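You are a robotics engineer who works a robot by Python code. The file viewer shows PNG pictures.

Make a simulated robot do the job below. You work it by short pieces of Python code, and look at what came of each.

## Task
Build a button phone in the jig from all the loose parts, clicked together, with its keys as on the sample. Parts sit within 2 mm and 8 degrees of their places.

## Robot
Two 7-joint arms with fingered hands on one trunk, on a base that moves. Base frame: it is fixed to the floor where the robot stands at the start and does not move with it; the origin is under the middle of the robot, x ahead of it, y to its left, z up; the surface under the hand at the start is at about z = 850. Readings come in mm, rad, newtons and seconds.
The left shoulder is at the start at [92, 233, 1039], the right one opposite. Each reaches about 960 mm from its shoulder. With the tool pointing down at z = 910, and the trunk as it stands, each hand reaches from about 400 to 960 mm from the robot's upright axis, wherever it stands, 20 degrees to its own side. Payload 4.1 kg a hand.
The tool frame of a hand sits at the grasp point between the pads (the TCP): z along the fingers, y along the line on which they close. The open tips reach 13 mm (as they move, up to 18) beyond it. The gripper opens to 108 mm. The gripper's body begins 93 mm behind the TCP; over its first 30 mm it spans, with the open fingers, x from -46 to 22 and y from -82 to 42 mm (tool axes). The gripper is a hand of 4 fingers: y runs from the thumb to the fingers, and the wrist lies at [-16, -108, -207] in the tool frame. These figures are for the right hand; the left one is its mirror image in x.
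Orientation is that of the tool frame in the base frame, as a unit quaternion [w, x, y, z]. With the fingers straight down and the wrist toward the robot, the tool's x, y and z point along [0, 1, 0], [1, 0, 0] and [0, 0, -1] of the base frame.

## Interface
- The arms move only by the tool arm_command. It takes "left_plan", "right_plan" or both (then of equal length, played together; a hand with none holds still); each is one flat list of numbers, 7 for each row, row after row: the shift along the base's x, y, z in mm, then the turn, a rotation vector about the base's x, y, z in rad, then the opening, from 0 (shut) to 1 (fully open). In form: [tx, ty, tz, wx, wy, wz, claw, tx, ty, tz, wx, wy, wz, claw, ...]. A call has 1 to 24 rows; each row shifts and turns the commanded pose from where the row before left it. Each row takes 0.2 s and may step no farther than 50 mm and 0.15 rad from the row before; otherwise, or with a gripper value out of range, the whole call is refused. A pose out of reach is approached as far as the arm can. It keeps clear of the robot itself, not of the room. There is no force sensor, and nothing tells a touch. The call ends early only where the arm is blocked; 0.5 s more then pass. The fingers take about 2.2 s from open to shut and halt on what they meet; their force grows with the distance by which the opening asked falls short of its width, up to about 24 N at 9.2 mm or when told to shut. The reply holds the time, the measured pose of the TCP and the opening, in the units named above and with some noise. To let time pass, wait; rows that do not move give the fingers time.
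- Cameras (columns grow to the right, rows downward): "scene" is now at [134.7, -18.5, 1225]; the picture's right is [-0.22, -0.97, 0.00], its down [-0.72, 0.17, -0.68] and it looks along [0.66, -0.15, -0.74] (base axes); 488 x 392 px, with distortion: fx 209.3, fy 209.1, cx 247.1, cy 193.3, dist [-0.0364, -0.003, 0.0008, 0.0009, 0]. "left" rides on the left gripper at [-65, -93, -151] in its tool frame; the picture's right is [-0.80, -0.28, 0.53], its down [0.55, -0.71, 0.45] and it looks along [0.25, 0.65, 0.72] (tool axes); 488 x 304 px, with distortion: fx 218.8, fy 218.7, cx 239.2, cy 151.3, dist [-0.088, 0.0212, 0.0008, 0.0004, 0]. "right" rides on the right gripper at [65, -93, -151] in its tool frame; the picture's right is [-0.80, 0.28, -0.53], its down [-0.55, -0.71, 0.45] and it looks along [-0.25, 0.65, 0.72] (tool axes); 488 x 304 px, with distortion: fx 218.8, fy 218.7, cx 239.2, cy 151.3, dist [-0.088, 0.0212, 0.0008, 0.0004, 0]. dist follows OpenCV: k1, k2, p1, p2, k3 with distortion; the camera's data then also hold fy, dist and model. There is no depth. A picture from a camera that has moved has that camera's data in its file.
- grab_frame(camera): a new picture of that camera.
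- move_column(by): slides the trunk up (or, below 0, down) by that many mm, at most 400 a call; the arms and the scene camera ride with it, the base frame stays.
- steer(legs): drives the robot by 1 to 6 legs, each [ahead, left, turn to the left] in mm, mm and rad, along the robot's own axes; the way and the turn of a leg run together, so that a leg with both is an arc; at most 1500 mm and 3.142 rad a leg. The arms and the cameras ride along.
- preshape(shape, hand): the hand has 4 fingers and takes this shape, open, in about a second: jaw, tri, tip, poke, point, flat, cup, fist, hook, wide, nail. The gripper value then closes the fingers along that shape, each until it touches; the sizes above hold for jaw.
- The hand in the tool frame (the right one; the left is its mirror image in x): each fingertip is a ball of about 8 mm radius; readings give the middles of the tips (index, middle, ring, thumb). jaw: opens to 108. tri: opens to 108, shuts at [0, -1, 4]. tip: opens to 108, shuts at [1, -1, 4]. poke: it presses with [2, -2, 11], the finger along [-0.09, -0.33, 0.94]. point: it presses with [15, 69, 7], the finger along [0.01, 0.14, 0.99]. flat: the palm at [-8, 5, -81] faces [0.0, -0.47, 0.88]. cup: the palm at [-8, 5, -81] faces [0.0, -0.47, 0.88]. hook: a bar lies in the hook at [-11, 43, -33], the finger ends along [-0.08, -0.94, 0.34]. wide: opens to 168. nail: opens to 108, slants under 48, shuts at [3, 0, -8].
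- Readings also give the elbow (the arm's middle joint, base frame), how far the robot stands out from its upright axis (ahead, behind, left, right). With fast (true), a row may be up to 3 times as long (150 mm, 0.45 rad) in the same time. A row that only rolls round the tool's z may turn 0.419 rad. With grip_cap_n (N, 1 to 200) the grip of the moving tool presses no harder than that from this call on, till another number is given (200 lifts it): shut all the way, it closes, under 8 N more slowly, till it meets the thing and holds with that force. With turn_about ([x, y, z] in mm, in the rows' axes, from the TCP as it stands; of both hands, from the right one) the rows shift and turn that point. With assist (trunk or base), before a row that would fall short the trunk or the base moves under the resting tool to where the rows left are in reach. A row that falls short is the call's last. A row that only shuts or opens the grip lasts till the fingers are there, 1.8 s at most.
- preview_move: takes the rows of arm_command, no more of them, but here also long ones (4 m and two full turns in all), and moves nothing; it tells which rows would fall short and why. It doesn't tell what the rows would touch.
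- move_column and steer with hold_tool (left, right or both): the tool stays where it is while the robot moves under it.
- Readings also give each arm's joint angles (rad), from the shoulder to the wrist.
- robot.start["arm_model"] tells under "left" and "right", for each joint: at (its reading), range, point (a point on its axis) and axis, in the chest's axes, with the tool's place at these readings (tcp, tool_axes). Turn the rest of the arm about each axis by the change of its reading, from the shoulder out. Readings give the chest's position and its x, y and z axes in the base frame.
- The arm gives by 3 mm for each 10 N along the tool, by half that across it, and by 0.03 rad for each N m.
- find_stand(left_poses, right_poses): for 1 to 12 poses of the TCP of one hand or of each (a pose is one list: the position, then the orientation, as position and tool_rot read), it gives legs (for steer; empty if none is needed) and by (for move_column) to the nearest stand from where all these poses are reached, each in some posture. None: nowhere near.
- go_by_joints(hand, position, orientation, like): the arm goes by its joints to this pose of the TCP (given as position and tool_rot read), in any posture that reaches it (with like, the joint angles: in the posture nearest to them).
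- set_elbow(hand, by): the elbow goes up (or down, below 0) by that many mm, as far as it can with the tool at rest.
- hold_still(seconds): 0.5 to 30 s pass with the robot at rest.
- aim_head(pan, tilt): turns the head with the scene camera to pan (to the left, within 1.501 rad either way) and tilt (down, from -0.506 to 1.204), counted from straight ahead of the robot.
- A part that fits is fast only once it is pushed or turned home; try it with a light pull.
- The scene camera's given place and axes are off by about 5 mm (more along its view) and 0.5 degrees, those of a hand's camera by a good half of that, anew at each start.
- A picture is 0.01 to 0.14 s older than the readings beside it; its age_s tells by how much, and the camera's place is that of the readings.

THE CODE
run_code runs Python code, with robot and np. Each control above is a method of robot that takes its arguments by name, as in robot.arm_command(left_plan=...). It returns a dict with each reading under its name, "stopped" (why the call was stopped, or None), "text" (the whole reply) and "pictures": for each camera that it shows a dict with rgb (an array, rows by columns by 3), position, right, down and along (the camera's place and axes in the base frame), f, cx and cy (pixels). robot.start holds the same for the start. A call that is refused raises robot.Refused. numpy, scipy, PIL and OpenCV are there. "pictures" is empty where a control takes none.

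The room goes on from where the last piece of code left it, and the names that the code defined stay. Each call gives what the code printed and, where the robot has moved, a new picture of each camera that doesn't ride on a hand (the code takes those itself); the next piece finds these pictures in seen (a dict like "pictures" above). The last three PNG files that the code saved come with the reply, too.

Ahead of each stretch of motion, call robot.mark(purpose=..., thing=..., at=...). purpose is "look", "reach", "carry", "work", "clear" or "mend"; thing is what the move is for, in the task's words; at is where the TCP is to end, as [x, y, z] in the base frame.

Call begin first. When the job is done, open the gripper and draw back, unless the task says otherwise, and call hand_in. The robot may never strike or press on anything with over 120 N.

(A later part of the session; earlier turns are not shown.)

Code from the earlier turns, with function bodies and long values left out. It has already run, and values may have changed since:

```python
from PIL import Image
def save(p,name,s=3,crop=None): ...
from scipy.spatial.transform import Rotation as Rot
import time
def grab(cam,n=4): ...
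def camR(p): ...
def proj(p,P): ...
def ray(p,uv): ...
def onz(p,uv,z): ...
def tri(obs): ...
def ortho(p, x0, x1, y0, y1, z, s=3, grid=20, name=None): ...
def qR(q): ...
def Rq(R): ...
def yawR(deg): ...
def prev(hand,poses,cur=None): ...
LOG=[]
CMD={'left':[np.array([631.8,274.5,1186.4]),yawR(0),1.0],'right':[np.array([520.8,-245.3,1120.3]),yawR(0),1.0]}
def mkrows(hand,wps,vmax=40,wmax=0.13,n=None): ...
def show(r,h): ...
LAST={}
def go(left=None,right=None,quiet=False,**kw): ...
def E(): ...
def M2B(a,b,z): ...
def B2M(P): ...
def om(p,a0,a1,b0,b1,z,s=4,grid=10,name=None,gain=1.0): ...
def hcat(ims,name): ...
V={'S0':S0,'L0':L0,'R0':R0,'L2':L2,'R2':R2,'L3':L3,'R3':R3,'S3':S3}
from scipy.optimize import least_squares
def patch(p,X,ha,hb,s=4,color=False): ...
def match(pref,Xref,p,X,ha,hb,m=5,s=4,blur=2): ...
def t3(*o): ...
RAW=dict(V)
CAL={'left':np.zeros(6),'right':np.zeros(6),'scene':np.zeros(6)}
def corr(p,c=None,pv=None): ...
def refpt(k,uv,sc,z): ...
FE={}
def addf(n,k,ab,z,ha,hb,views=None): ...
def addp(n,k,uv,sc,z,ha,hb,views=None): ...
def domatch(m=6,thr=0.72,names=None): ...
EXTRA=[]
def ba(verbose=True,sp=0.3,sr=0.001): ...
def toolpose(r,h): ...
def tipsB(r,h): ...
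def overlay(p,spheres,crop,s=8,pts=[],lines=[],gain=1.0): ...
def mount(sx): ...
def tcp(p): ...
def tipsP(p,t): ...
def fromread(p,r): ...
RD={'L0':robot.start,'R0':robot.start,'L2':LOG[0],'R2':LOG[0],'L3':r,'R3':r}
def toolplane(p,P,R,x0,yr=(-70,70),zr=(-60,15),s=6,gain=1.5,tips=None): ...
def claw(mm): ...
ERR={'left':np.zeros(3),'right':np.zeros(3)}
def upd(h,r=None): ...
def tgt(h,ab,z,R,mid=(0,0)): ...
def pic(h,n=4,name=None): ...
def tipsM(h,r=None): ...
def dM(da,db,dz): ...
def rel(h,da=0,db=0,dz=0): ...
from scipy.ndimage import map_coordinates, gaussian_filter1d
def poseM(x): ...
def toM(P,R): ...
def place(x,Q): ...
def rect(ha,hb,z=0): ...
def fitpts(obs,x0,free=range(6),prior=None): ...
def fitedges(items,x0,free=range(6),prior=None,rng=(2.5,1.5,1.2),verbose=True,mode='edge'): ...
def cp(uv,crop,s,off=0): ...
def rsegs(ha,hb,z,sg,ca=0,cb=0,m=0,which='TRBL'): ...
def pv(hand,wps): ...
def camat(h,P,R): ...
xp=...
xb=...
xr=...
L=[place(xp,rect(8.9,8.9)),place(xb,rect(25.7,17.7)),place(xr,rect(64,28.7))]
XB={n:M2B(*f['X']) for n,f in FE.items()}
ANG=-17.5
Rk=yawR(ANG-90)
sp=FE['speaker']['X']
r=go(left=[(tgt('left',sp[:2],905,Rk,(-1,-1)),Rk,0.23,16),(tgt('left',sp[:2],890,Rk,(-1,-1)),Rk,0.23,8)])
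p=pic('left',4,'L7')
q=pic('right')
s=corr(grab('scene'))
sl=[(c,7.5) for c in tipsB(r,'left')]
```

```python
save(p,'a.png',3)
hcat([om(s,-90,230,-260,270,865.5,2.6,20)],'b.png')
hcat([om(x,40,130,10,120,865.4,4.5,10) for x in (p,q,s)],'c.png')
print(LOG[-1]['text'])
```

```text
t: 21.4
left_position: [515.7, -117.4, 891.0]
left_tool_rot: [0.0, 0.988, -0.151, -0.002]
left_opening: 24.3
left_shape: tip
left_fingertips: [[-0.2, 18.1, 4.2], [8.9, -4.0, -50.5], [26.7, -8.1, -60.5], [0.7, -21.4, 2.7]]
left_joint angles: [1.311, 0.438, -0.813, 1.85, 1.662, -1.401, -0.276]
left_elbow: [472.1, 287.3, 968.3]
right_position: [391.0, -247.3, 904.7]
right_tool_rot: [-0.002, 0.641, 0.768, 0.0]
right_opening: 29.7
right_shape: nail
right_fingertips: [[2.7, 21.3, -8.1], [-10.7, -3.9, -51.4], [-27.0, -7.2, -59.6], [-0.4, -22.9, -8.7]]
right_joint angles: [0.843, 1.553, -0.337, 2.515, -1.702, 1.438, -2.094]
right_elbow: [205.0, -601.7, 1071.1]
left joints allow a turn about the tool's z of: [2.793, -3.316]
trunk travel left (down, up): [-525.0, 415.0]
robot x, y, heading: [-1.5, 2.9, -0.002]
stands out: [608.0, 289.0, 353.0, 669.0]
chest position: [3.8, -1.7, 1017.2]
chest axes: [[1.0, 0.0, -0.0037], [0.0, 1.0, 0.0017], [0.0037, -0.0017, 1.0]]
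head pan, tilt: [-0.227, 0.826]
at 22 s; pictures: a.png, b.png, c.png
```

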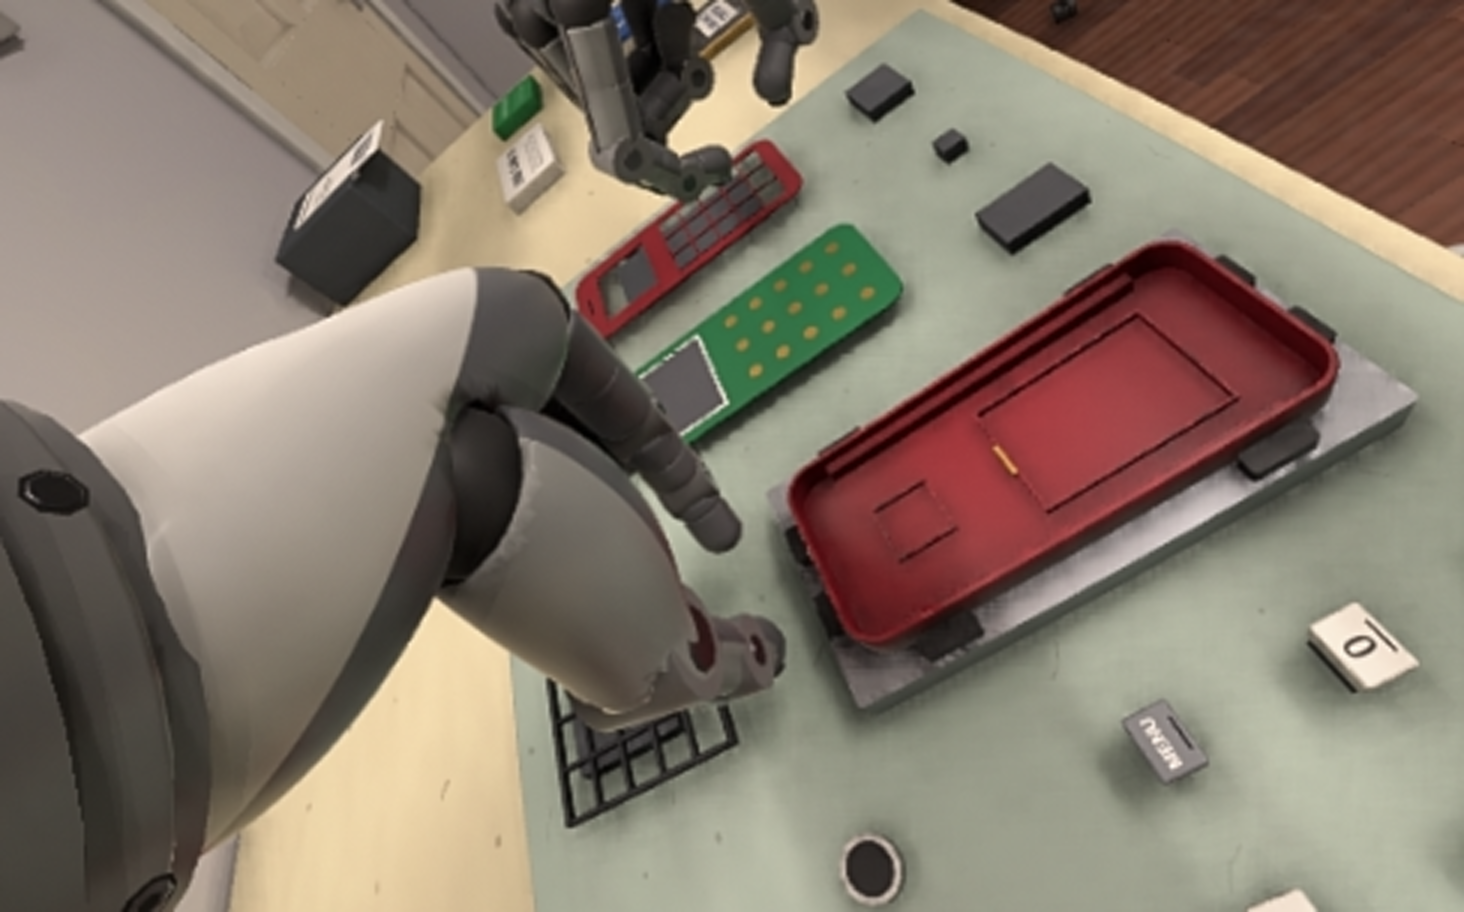

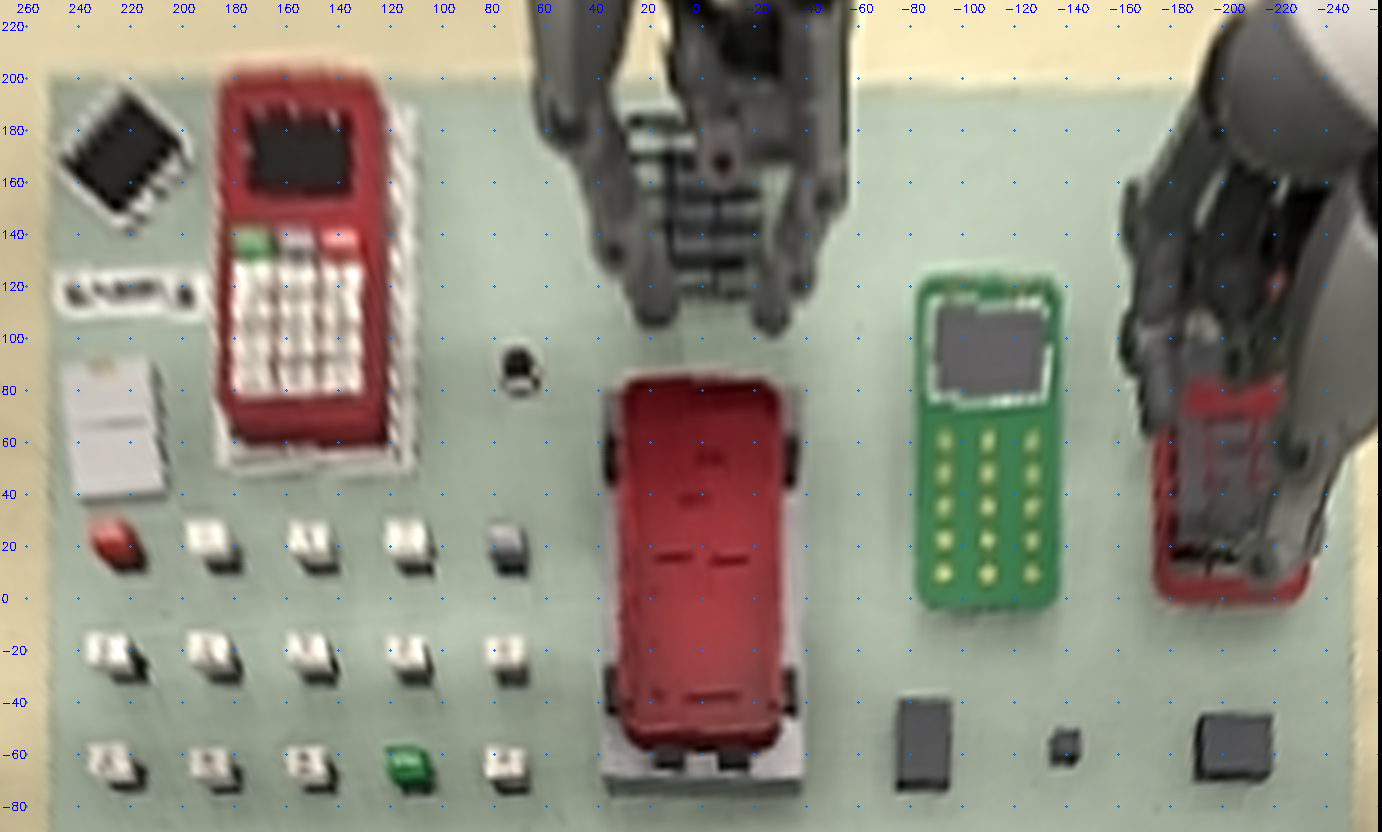

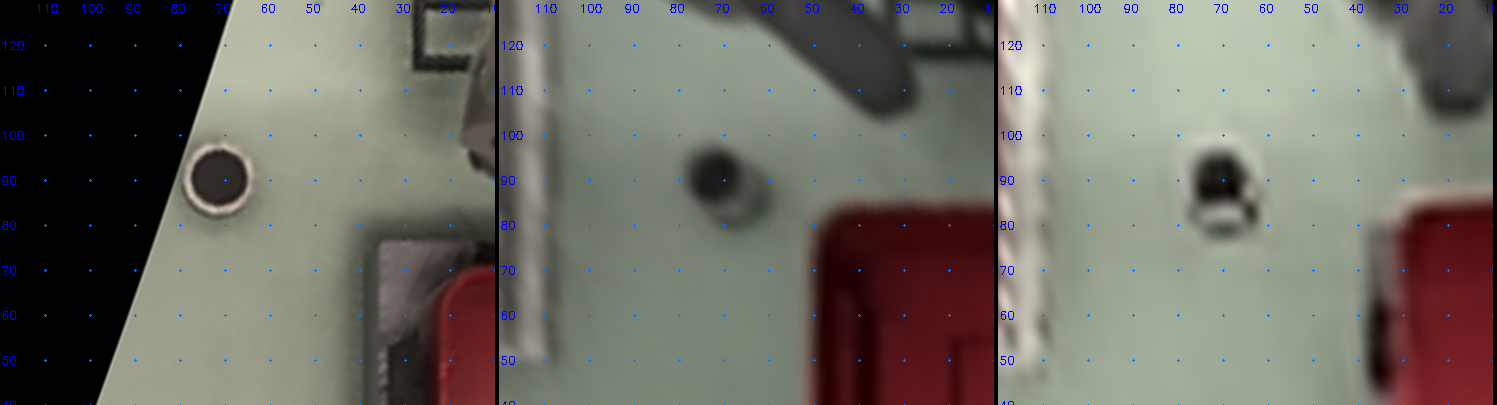

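```python
def fitball(p,C,rad,a0,a1,rg=2.5):
    "outline fit of a ball; angles in the picture in degrees (0 right, 90 down). returns shift of the centre in px and radius"
    img=p['rgb'].astype(float); c=proj(p,C)
    d=C-p['position']; d/=np.linalg.norm(d); u=np.cross(d,[0,0,1.]);u/=np.linalg.norm(u);v=np.cross(d,u)
    t=np.linspace(0,2*np.pi,72,endpoint=False)[:,None]; U=proj(p,C+rad*(u*np.cos(t)+v*np.sin(t)))
    ang=np.degrees(np.arctan2(*(U-c).T[::-1])); U=U[((ang-a0)%360)<((a1-a0)%360)]
    sh=np.zeros(3)
    for rg_ in(rg,1.3):
        A=[];b=[]
        for q in U:
            n=(q-c)/np.linalg.norm(q-c); o=sh[:2]@n+sh[2]; ds=o+np.arange(-rg_-1,rg_+1.01,.1)
            pr=np.stack([map_coordinates(img[...,k],[q[1]+ds*n[1],q[0]+ds*n[0]],order=1) for k in range(3)],-1)
            g=np.linalg.norm(gaussian_filter1d(pr,4,axis=0,order=1),axis=1)[10:-10]; i=g.argmax()
            if 0<i<len(g)-1: A.append([n[0],n[1],1]);b.append(ds[10+i])
        A=np.array(A);b=np.array(b)
        sh=least_squares(lambda x:np.r_[(A@x-b)/.3,x[2]/.12],sh,loss='soft_l1').x
    return c+sh[:2],np.round(sh,2)
RAW['R7']=fromread(grab('right'),LAST['r']);V['R7']=corr(RAW['R7']);RD['R7']=LAST['r']
TIP=[]
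for k,h,i,rad,a0,a1 in [('L3','left',0,6.9,-40,160),('L3','left',1,8,-140,20),('L4','left',0,6.9,-30,150),('L7','left',0,6.9,-20,170),('R3','right',0,6.9,20,220),('R3','right',1,8,160,320),('R7','left',1,8,-10,190),('R7','left',0,6.9,70,260),('L7','right',1,8,0,190)]:
    C=tipsB(RD[k],h)[i]; uv,sh=fitball(V[k],C,rad,a0,a1); print(k,h,i,sh); TIP.append((k,C,uv))
def tipres(C,X):
    return np.concatenate([(proj(corr(RAW[k],C[RAW[k]['cam']]),P)-uv)/0.7 for k,P,uv in TIP])
EXTRA[:]=[tipres]
for n in FE:
    if FE[n]['views']: FE[n]['views']=FE[n]['views']+['L7']
    FE[n]['no']=FE[n].get('no',[])+['R7']
for n in ['speaker','battery','battBR','battBL']: FE[n]['no']+=['L7']
domatch(3);ba(0);domatch(3);ba(1)
print(np.round(tipres(CAL,None)*.7,1))
print({n:np.round(FE[n]['X'],1).tolist() for n in ['speaker','pocket','gold','lat1','pcb1','pcb2','display','speck','label2','k0']})
def fitdisc(items,x0,rad,sg=0,free=(0,1,2)):
    t=np.linspace(0,2*np.pi,13); Q=np.c_[rad*np.cos(t),rad*np.sin(t),0*t]
    return fitedges([(p,[(Q[i],Q[i+1],sg) for i in range(12)],w) for p,w in items],x0,free=free,rng=(1.5,1.0,1.0))
xs=fitdisc([(V['L7'],1),(V['R7'],.7)],[90.4,71.4,865.4,0,0,0],6.1,-1)
```

```text
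L3 left 0 [ 0.37 -1.73  0.33]
L3 left 1 [ 0.95 -1.26  0.12]
L4 left 0 [ 0.63 -0.11  0.12]
L7 left 0 [ 0.32 -1.34  0.24]
R3 right 0 [0.7  1.4  0.24]
R3 right 1 [-0.46  0.66  0.01]
R7 left 1 [-0.13 -0.78  0.18]
R7 left 0 [0.82 0.25 1.04]
L7 right 1 [ 1.23 -0.01  0.07]
cost 44.40426011683966 430
left [-0.71  2.83 -2.55] [0.0001 0.003  0.0009] sd [0.37 0.42 0.51] [0.0014 0.0013 0.0011]
right [-0.3   0.8   0.83] [0.0004 0.0023 0.0071] sd [0.48 0.51 0.6 ] [0.0018 0.0019 0.0011]
scene [-1.06 -2.16 -0.75] [ 0.0021 -0.0076 -0.003 ] sd [2.  2.1 1.3] [0.0042 0.0038 0.0022]
S0 [-0. -0. -0.] [-0.  -0.2 -0.2] n 11 rms 0.13 {}
L0 [ 0.  -0.1 -0. ] [ 0.4  0.3 -0.1] n 9 rms 0.1 {}
R0 [0.1 0.1 0. ] [ 0.   0.3 -0.6] n 9 rms 0.14 {}
L2 [0.  0.2 0.3] [-1.3 -0.7 -0.3] n 30 rms 0.13 {}
R2 [-0.1 -0.   0.1] [ 0.1 -0.   0.2] n 12 rms 0.1 {}
L3 [-0.  -0.2 -0. ] [0.7 0.5 0.7] n 26 rms 0.12 {}
R3 [-0.2 -0.2 -0.2] [ 0.4 -0.6  0.9] n 11 rms 0.13 {}
S3 [ 0. -0. -0.] [ 0.1 -0.   0.2] n 9 rms 0.19 {}
L4 [ 0.3  0.2 -0.1] [ 0.1  1.  -0.4] n 24 rms 0.12 {}
L6 [-0.4  0.  -0. ] [-0.3 -1.2  0.4] n 4 rms 0.12 {}
R6 [0.3 0.1 0.1] [-0.4  0.9  0.1] n 8 rms 0.16 {}
L7 [ 0.3 -0.3 -0.1] [ 0.7  0.9 -0.1] n 5 rms 0.1 {}
[-0.1  0.7 -0.7  0.2  0.2 -0.5  0.   0.8 -0.7 -0.8  0.3  0.3  0.2  0.8
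 -0.7 -0.1 -0.7 -0.6]
{'speaker': [88.9, -4.9, 865.0], 'pocket': [36.8, 0.2, 874.6], 'gold': [7.2, 0.2, 878.2], 'lat1': [127.0, 5.8, 868.5], 'pcb1': [37.2, -98.5, 868.9], 'pcb2': [14.3, -108.9, 868.6], 'display': [170.5, 222.2, 864.5], 'speck': [-3.5, 209.6, 860.9], 'label2': [122.1, 215.4, 861.5], 'k0': [-26.3, 77.1, 874.2]}
edge fit [ 89.8   71.16 866.29   0.     0.     0.  ] n [29, 24] med px [0.39, 0.11]
at 22 s; pictures: none, as the robot has not moved
```

```python
upd('left'); ERR['left'][2]=0.3
sp=(90.6,71.4)
robot.mark(purpose='reach',thing='speaker',at=[float(x) for x in M2B(*sp,872)])
r=go(left=[(tgt('left',(90,50),892,Rk,(-.3,-1.4)),Rk,None,20),(tgt('left',sp,886,Rk,(-.3,-1.4)),Rk,None,12),(tgt('left',sp,875,Rk,(-.3,-1.4)),Rk,None,6),(tgt('left',sp,871.5,Rk,(-.3,-1.4)),Rk,None,2)])
print(tipsM('left'))
def look2(c1=(190,120,330,260),c2=(90,0,200,100),name='a.png',lines=[],s1=6,s2=7,n=None):
    global p,q
    p=pic('left',4,n and 'L'+n);q=pic('right',4,n and 'R'+n)
    sl=[(c,rr) for c,rr in zip(tipsB(LAST['r'],'left'),(6.9,8))]
    hcat([overlay(p,sl,c1,s1,gain=1.3,lines=lines),overlay(q,sl,c2,s2,gain=1.6,lines=lines)],name)
look2(c2=(110,0,210,80))
```

```text
left t 23.7 pos [539.6, -45.5, 873.0] err [-1.9 -0.3  1.8] rot err [0.    0.002 0.002] open 24.7 tips [0.2, 20.5, 3.6] [0.7, -21.4, 2.7] stopped None
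[[ 91.   48.9 869.4]
 [ 91.4  90.8 870.3]]
at 25 s; pictures: scene, a.png
```

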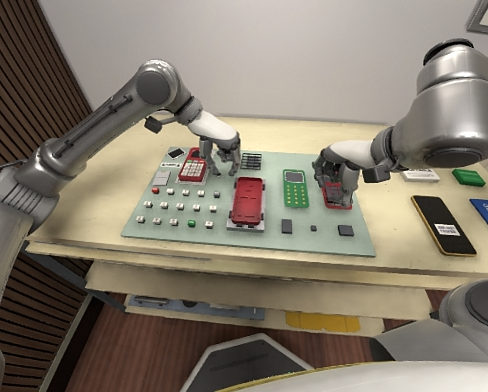

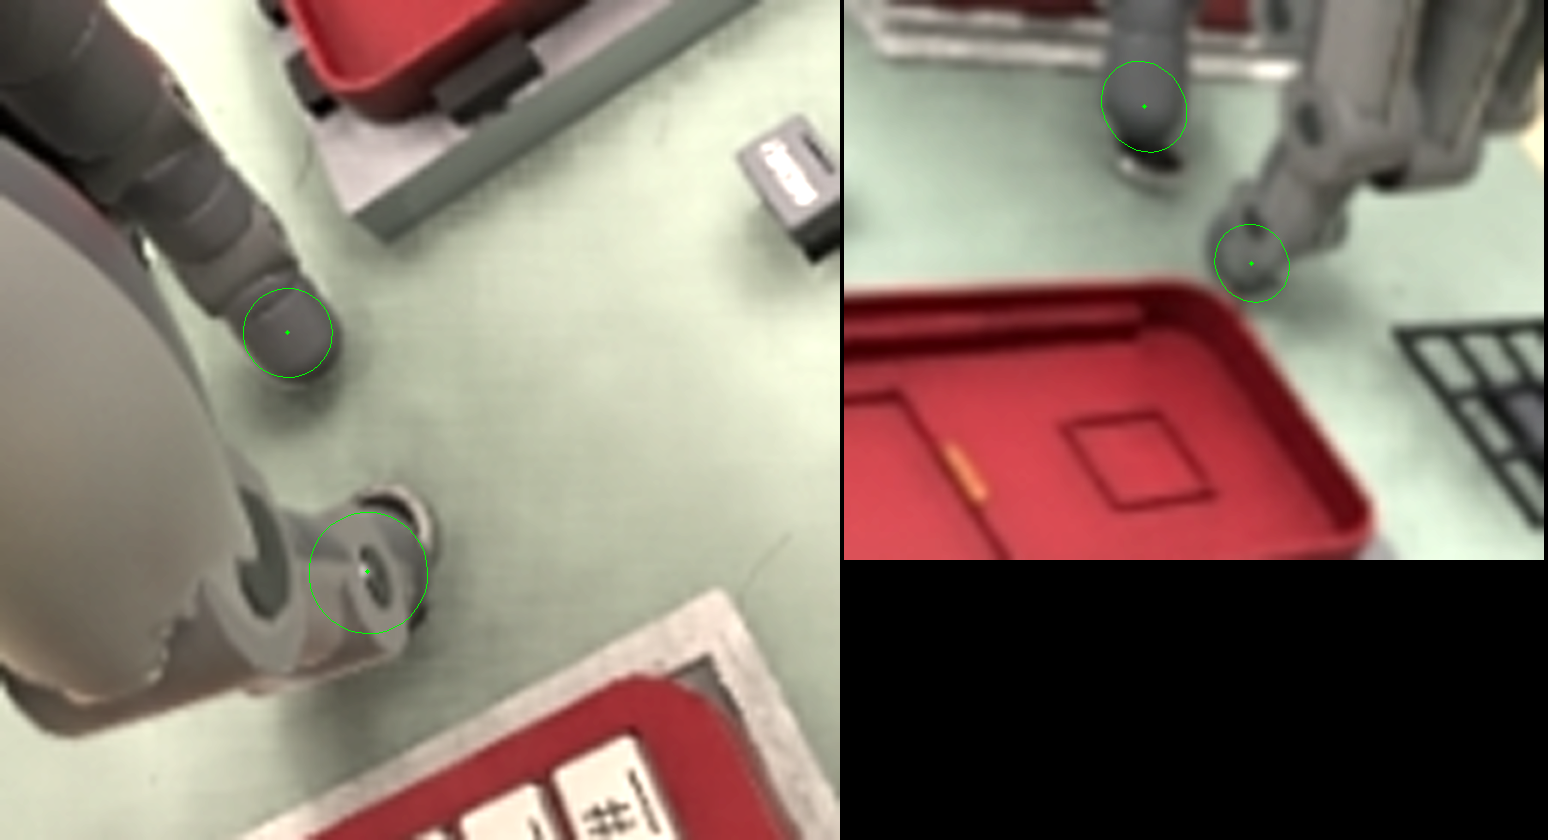

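```python
ims=[]
for i in range(3):
    g=robot.grab_frame(camera='left'); print(g['text'],g['taken'])
    pp=corr(fromread(dict(g['pictures']['left'],cam='left'),LAST['r'])); ims.append(om(pp,70,115,45,105,865.3,7,5,gain=1.3)); time.sleep(0.5)
hcat(ims,'a.png')
hcat([om(q,70,115,45,105,865.3,7,5,gain=1.8),om(corr(grab('scene')),70,115,45,105,865.3,7,5)],'b.png')
```

```text
taken 
taken 
taken
at 25 s; pictures: a.png, b.png
```

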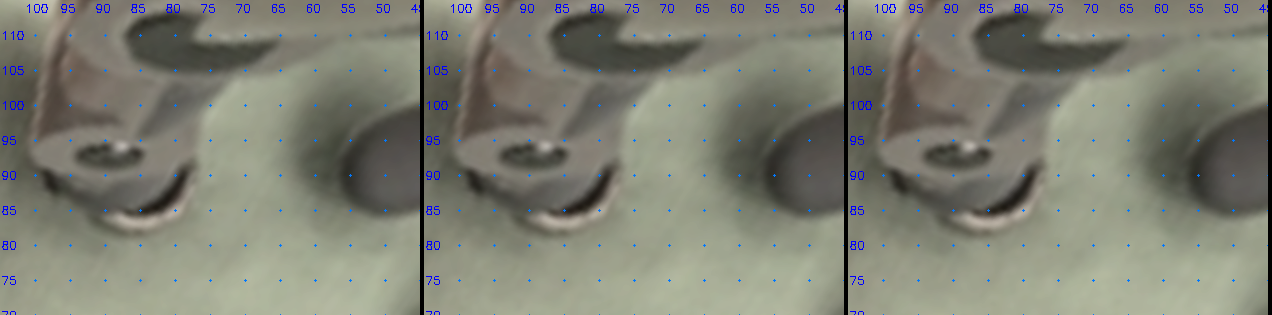

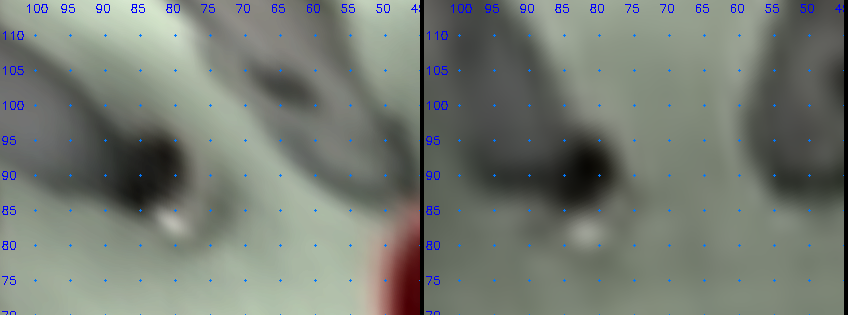

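```python
robot.mark(purpose='mend',thing='speaker',at=[float(x) for x in M2B(90,84,872)])
r=go(left=[(rel('left',0,0,7.5),None,None,4),(rel('left',-1,13,7.5),None,None,7)])
print(tipsM('left'))
look2(c2=(110,0,210,80))
hcat([om(x,70,115,55,115,865.3,7,5,gain=1.4) for x in (p,q,corr(grab('scene')))],'b.png')
```

```text
left t 25.8 pos [543.2, -31.5, 878.7] err [-1.3  1.   0. ] rot err [0.001 0.004 0.002] open 22.3 tips [0.2, 20.5, 3.6] [1.1, -20.7, 3.8] stopped None
[[ 90.2  63.3 875.1]
 [ 91.1 104.5 874.9]]
at 26 s; pictures: scene, a.png, b.png
```

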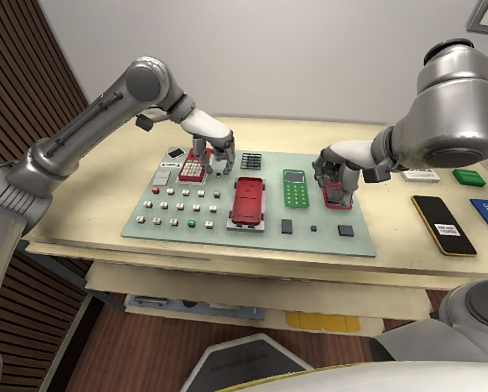

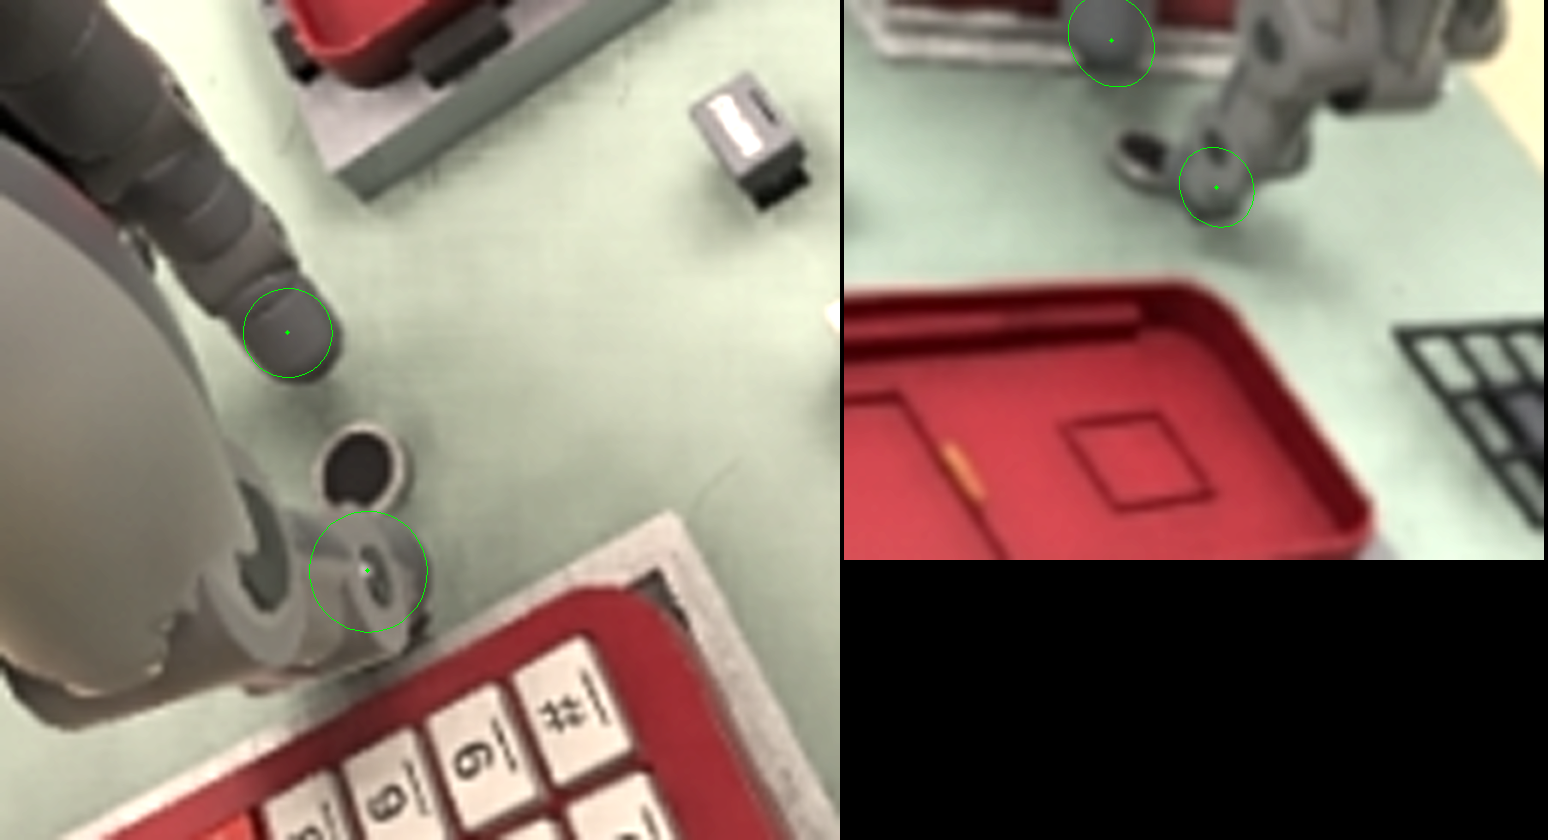

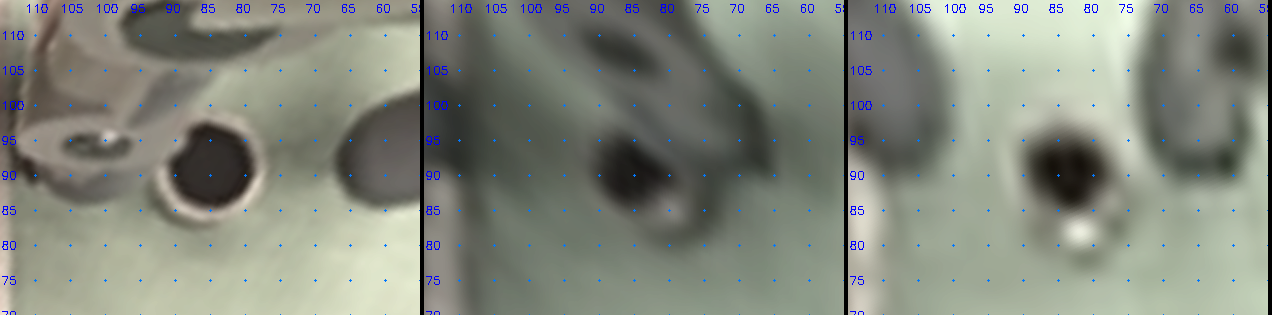

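```python
robot.mark(purpose='reach',thing='speaker',at=[float(x) for x in M2B(91,84.6,872)])
r=go(left=[(rel('left',0.3,0.6,-4),None,0.195,2),(rel('left',0.3,0.6,-7.5),None,None,2)])
print(tipsM('left'))
look2(c2=(110,0,210,80))
```

```text
left t 27.3 pos [543.1, -31.7, 873.5] err [-1.9  0.3  2.3] rot err [0.    0.002 0.002] open 21.7 tips [-0.9, 19.3, 4.4] [0.4, -19.2, 3.7] stopped None
[[ 89.1  64.3 869.1]
 [ 90.3 102.8 869.8]]
at 27 s; pictures: scene, a.png
```

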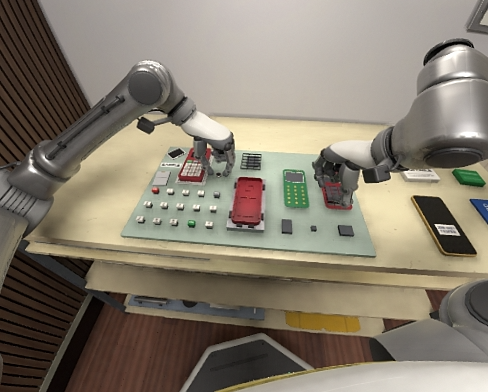

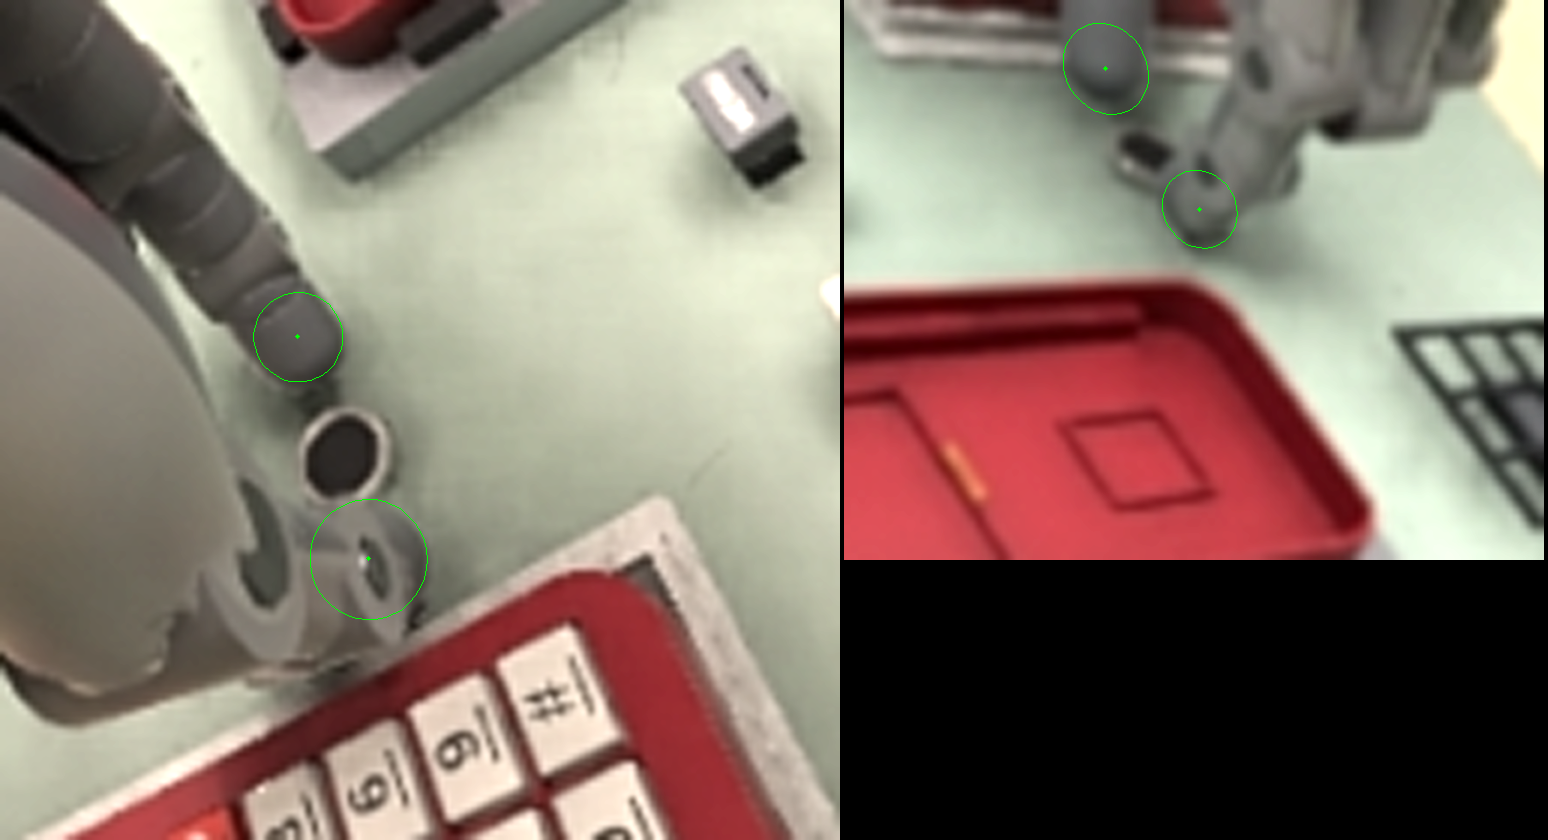

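```python
r=go(left=[(rel('left',0.7,0.3,1.5),None,None),(None,None,0.0),(None,None,0.0)],grip_cap_n=2)
robot.mark(purpose='carry',thing='speaker',at=[float(x) for x in M2B(36.5,0.2,888)])
r=go(left=[(rel('left',0,0,12),None,0.0,6)])
print(tipsM('left'))
look2(c2=(110,0,210,80))
```

```text
left t 28.8 pos [544.1, -32.7, 874.9] err [-1.6 -0.8  2.2] rot err [0.    0.002 0.002] open 0.1 tips [-2.5, 6.6, 4.5] [-0.9, -8.4, 2.6] stopped None
left t 29.6 pos [544.0, -31.9, 885.7] err [-1.7  0.   1. ] rot err [0.    0.002 0.002] open 0.1 tips [-1.6, 5.0, 4.2] [-0.9, -8.4, 2.6] stopped None
[[ 89.3  78.7 881.5]
 [ 90.   92.1 883.1]]
at 30 s; pictures: scene, a.png
```

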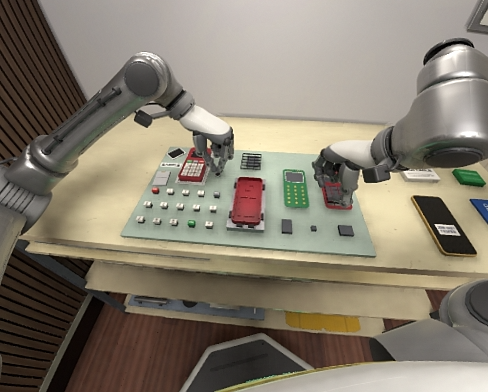

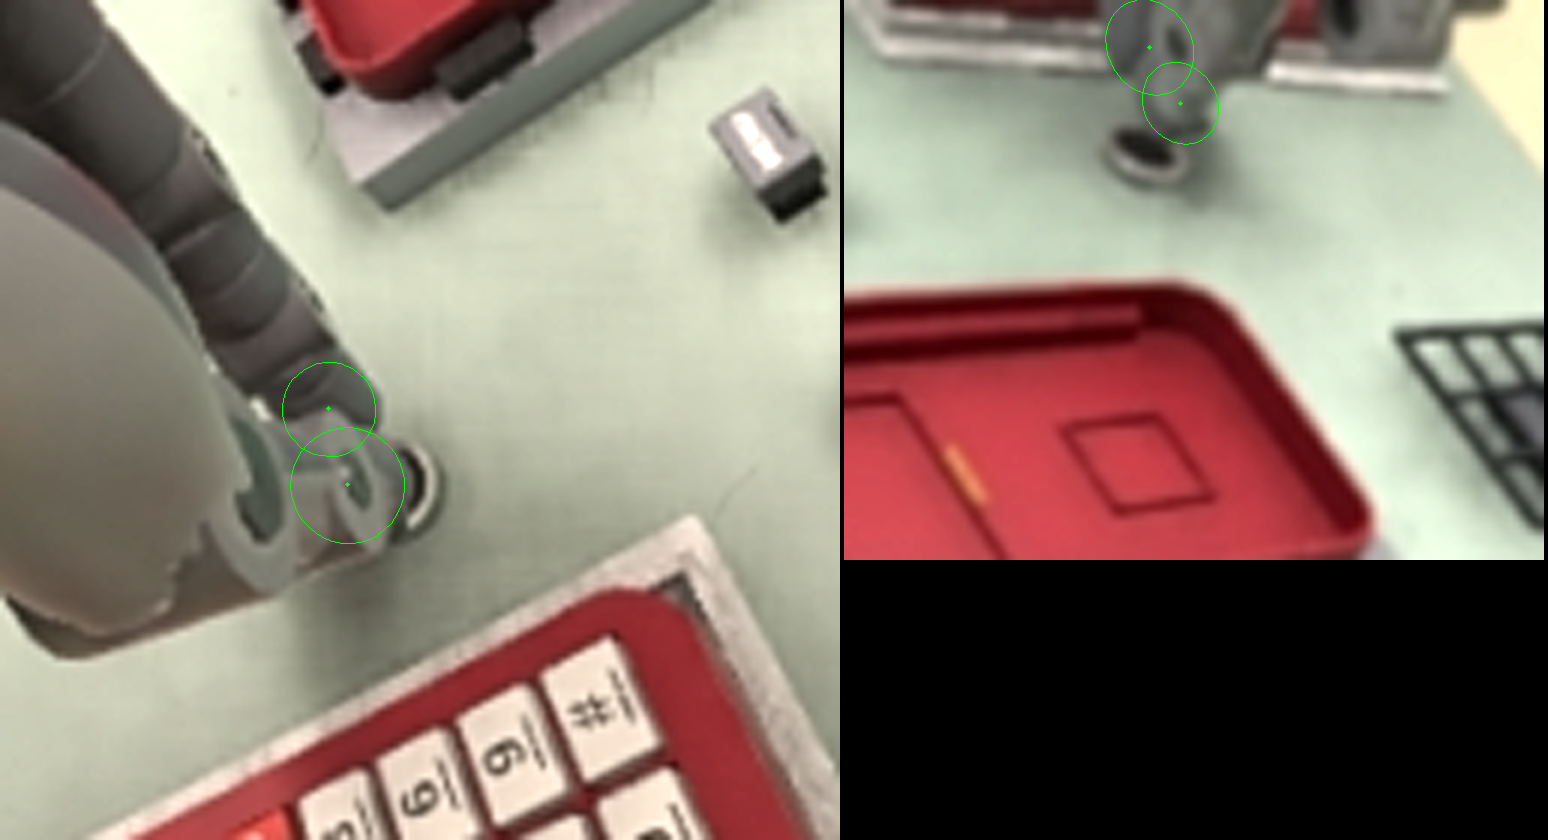

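```python
robot.mark(purpose='mend',thing='speaker',at=[float(x) for x in M2B(91,84,872)])
print(np.round(B2M(CMD['left'][0]),1))
xs=fitdisc([(q,1)],[91,84.6,865.2,0,0,0],6.0,-1,free=(0,1))
r=go(left=[(rel('left',0,-1.2,0),None,0.17),(rel('left',0,-1.2,-8),None,None,4),(rel('left',0,-1.2,-14.7),None,None,2.5)])
print(tipsM('left'))
look2(c2=(110,0,210,80))
```

```text
[ 92.5  84.2 884.7]
edge fit [ 91.    86.76 865.2    0.     0.     0.  ] n [24] med px [0.28]
left t 31.3 pos [543.3, -33.9, 873.4] err [-2.  -0.9  3.4] rot err [-0.002  0.002  0.002] open 19.0 tips [0.2, 15.4, 4.5] [0.1, -16.9, 2.8] stopped None
[[ 91.1  66.1 868.9]
 [ 90.9  98.4 870.6]]
at 31 s; pictures: scene, a.png
```

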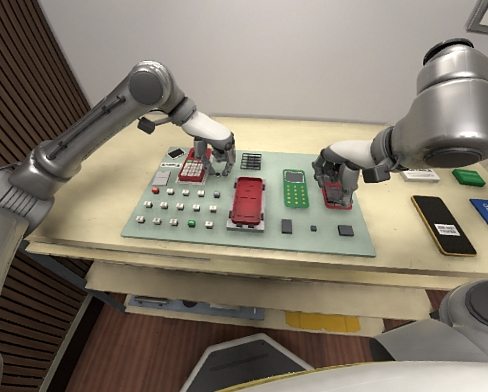

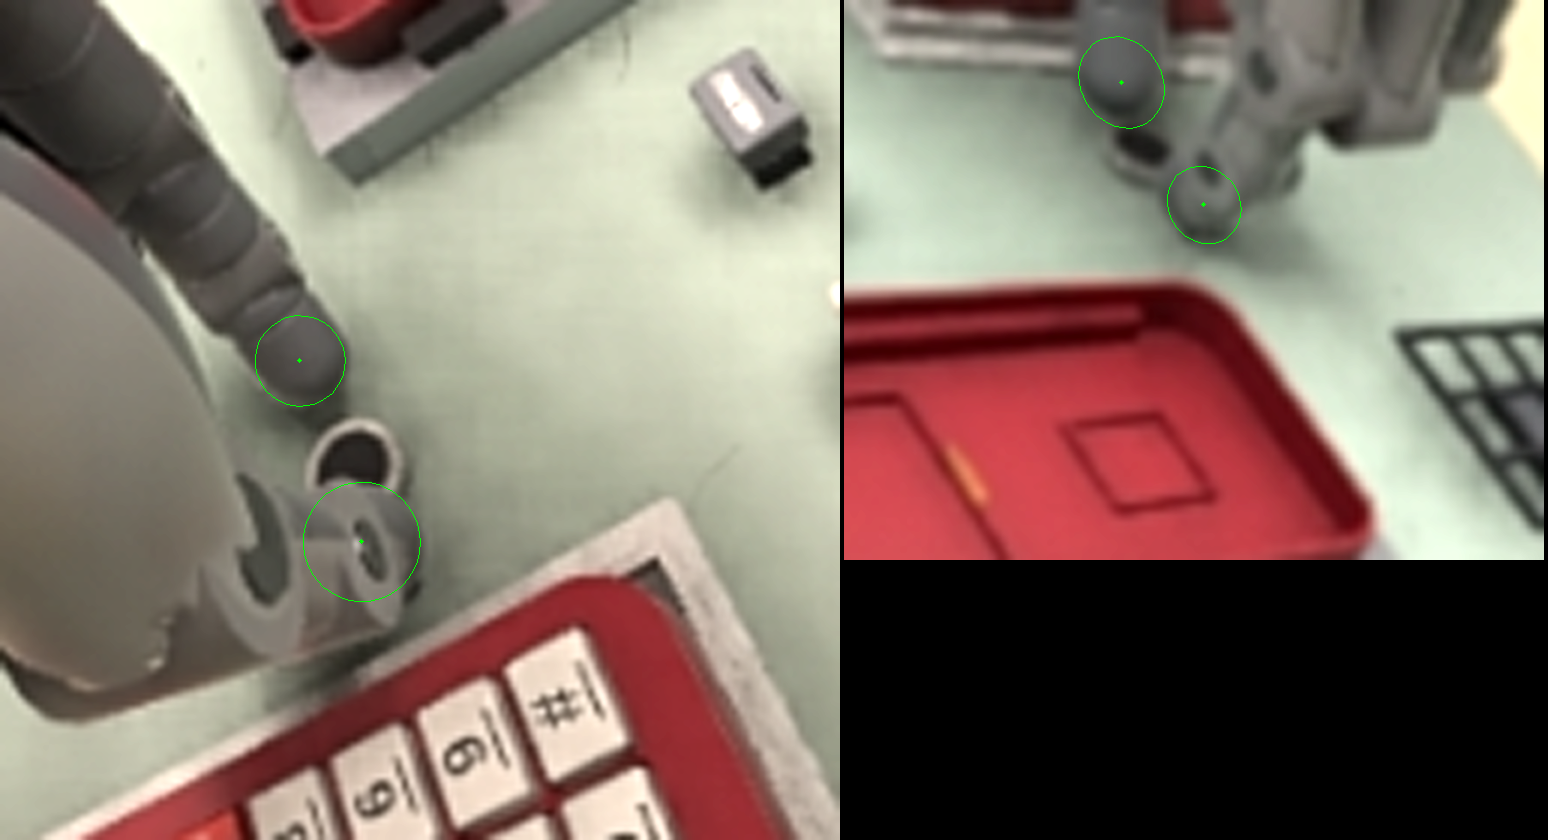

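```python
def rotM(axis,deg):
    e1,e2=E(); v={'a':e1,'b':e2,'z':np.array([0,0,1.])}[axis]; return Rot.from_rotvec(v*np.radians(deg))
Rs=rotM('a',-3)*Rk
r=go(left=[(rel('left',0,3,2.5),Rs,None,2),(rel('left',0,3,0.5),Rs,None,2)])
print(tipsM('left'))
r=go(left=[(None,None,10.5/108),(None,None,None)],grip_cap_n=3)
print(tipsM('left'))
look2(c2=(110,0,210,80))
```

```text
left t 32.4 pos [544.8, -29.9, 874.2] err [-1.5  0.3  3.7] rot err [0.    0.002 0.   ] open 17.8 tips [-0.9, 15.3, 3.2] [0.5, -14.8, 3.4] stopped None
[[ 90.2  70.4 871.8]
 [ 91.6 100.4 870. ]]
left t 33.9 pos [546.2, -29.2, 872.9] err [-0.1  1.   2.4] rot err [ 0.001 -0.002  0.002] open 14.3 tips [-1.6, 10.3, 2.5] [0.3, -13.0, 2.4] stopped None
[[ 90.6  76.5 870.9]
 [ 92.5  99.8 869.8]]
at 34 s; pictures: scene, a.png
```

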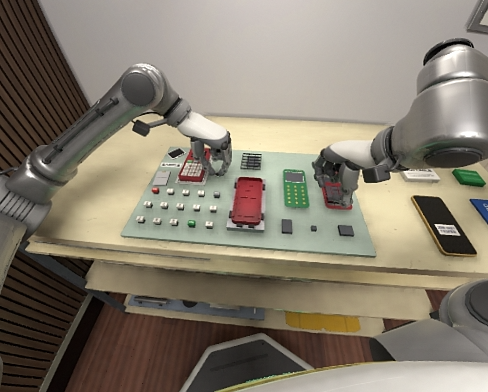

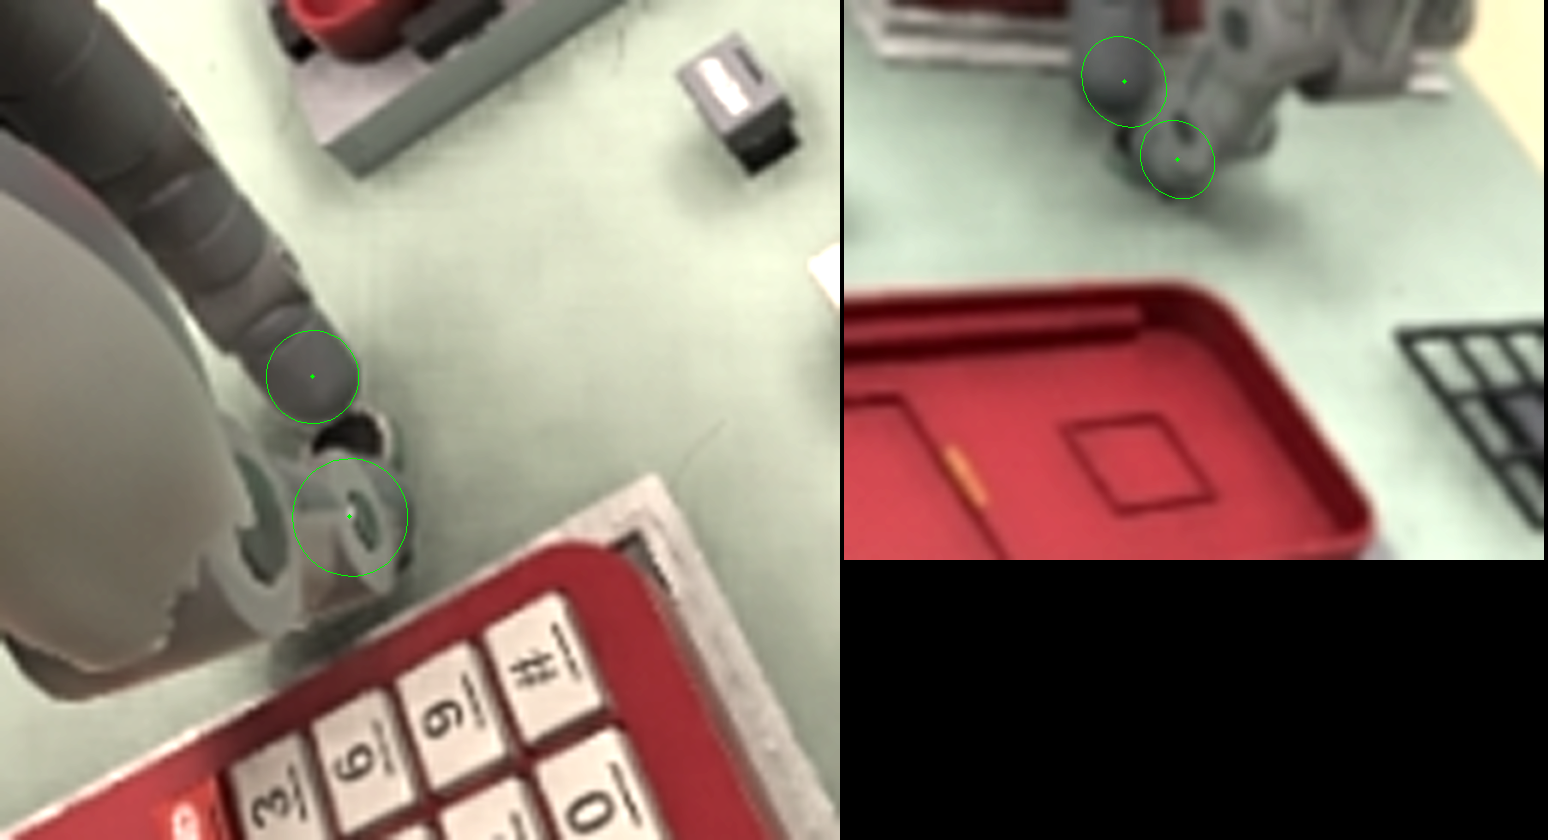

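```python
a=toolplane(V['L7'],*toolpose(RD['L7'],'right'),1,yr=(-60,60),zr=(-30,10),s=12,gain=1.8,tips=[RD['L7']['right_fingertips'][i] for i in(0,3)])
pp=grab('left',12); pp=corr(fromread(pp,LAST['r']))
b=toolplane(pp,*toolpose(LAST['r'],'right'),1,yr=(-60,60),zr=(-30,10),s=12,gain=1.8,tips=[RD['L7']['right_fingertips'][i] for i in(0,3)])
Image.fromarray(np.vstack([a,b])).save('a.png')
ss=corr(grab('scene',12))
c=toolplane(ss,*toolpose(LAST['r'],'left'),0,yr=(-40,40),zr=(-20,20),s=12,gain=1.3,tips=[LAST['r']['left_fingertips'][i] for i in(0,3)])
hcat([c,overlay(V['L7'],[],(240,200,270,228),17,gain=1.7)],'b.png')
```

```text
at 34 s; pictures: a.png, b.png
```

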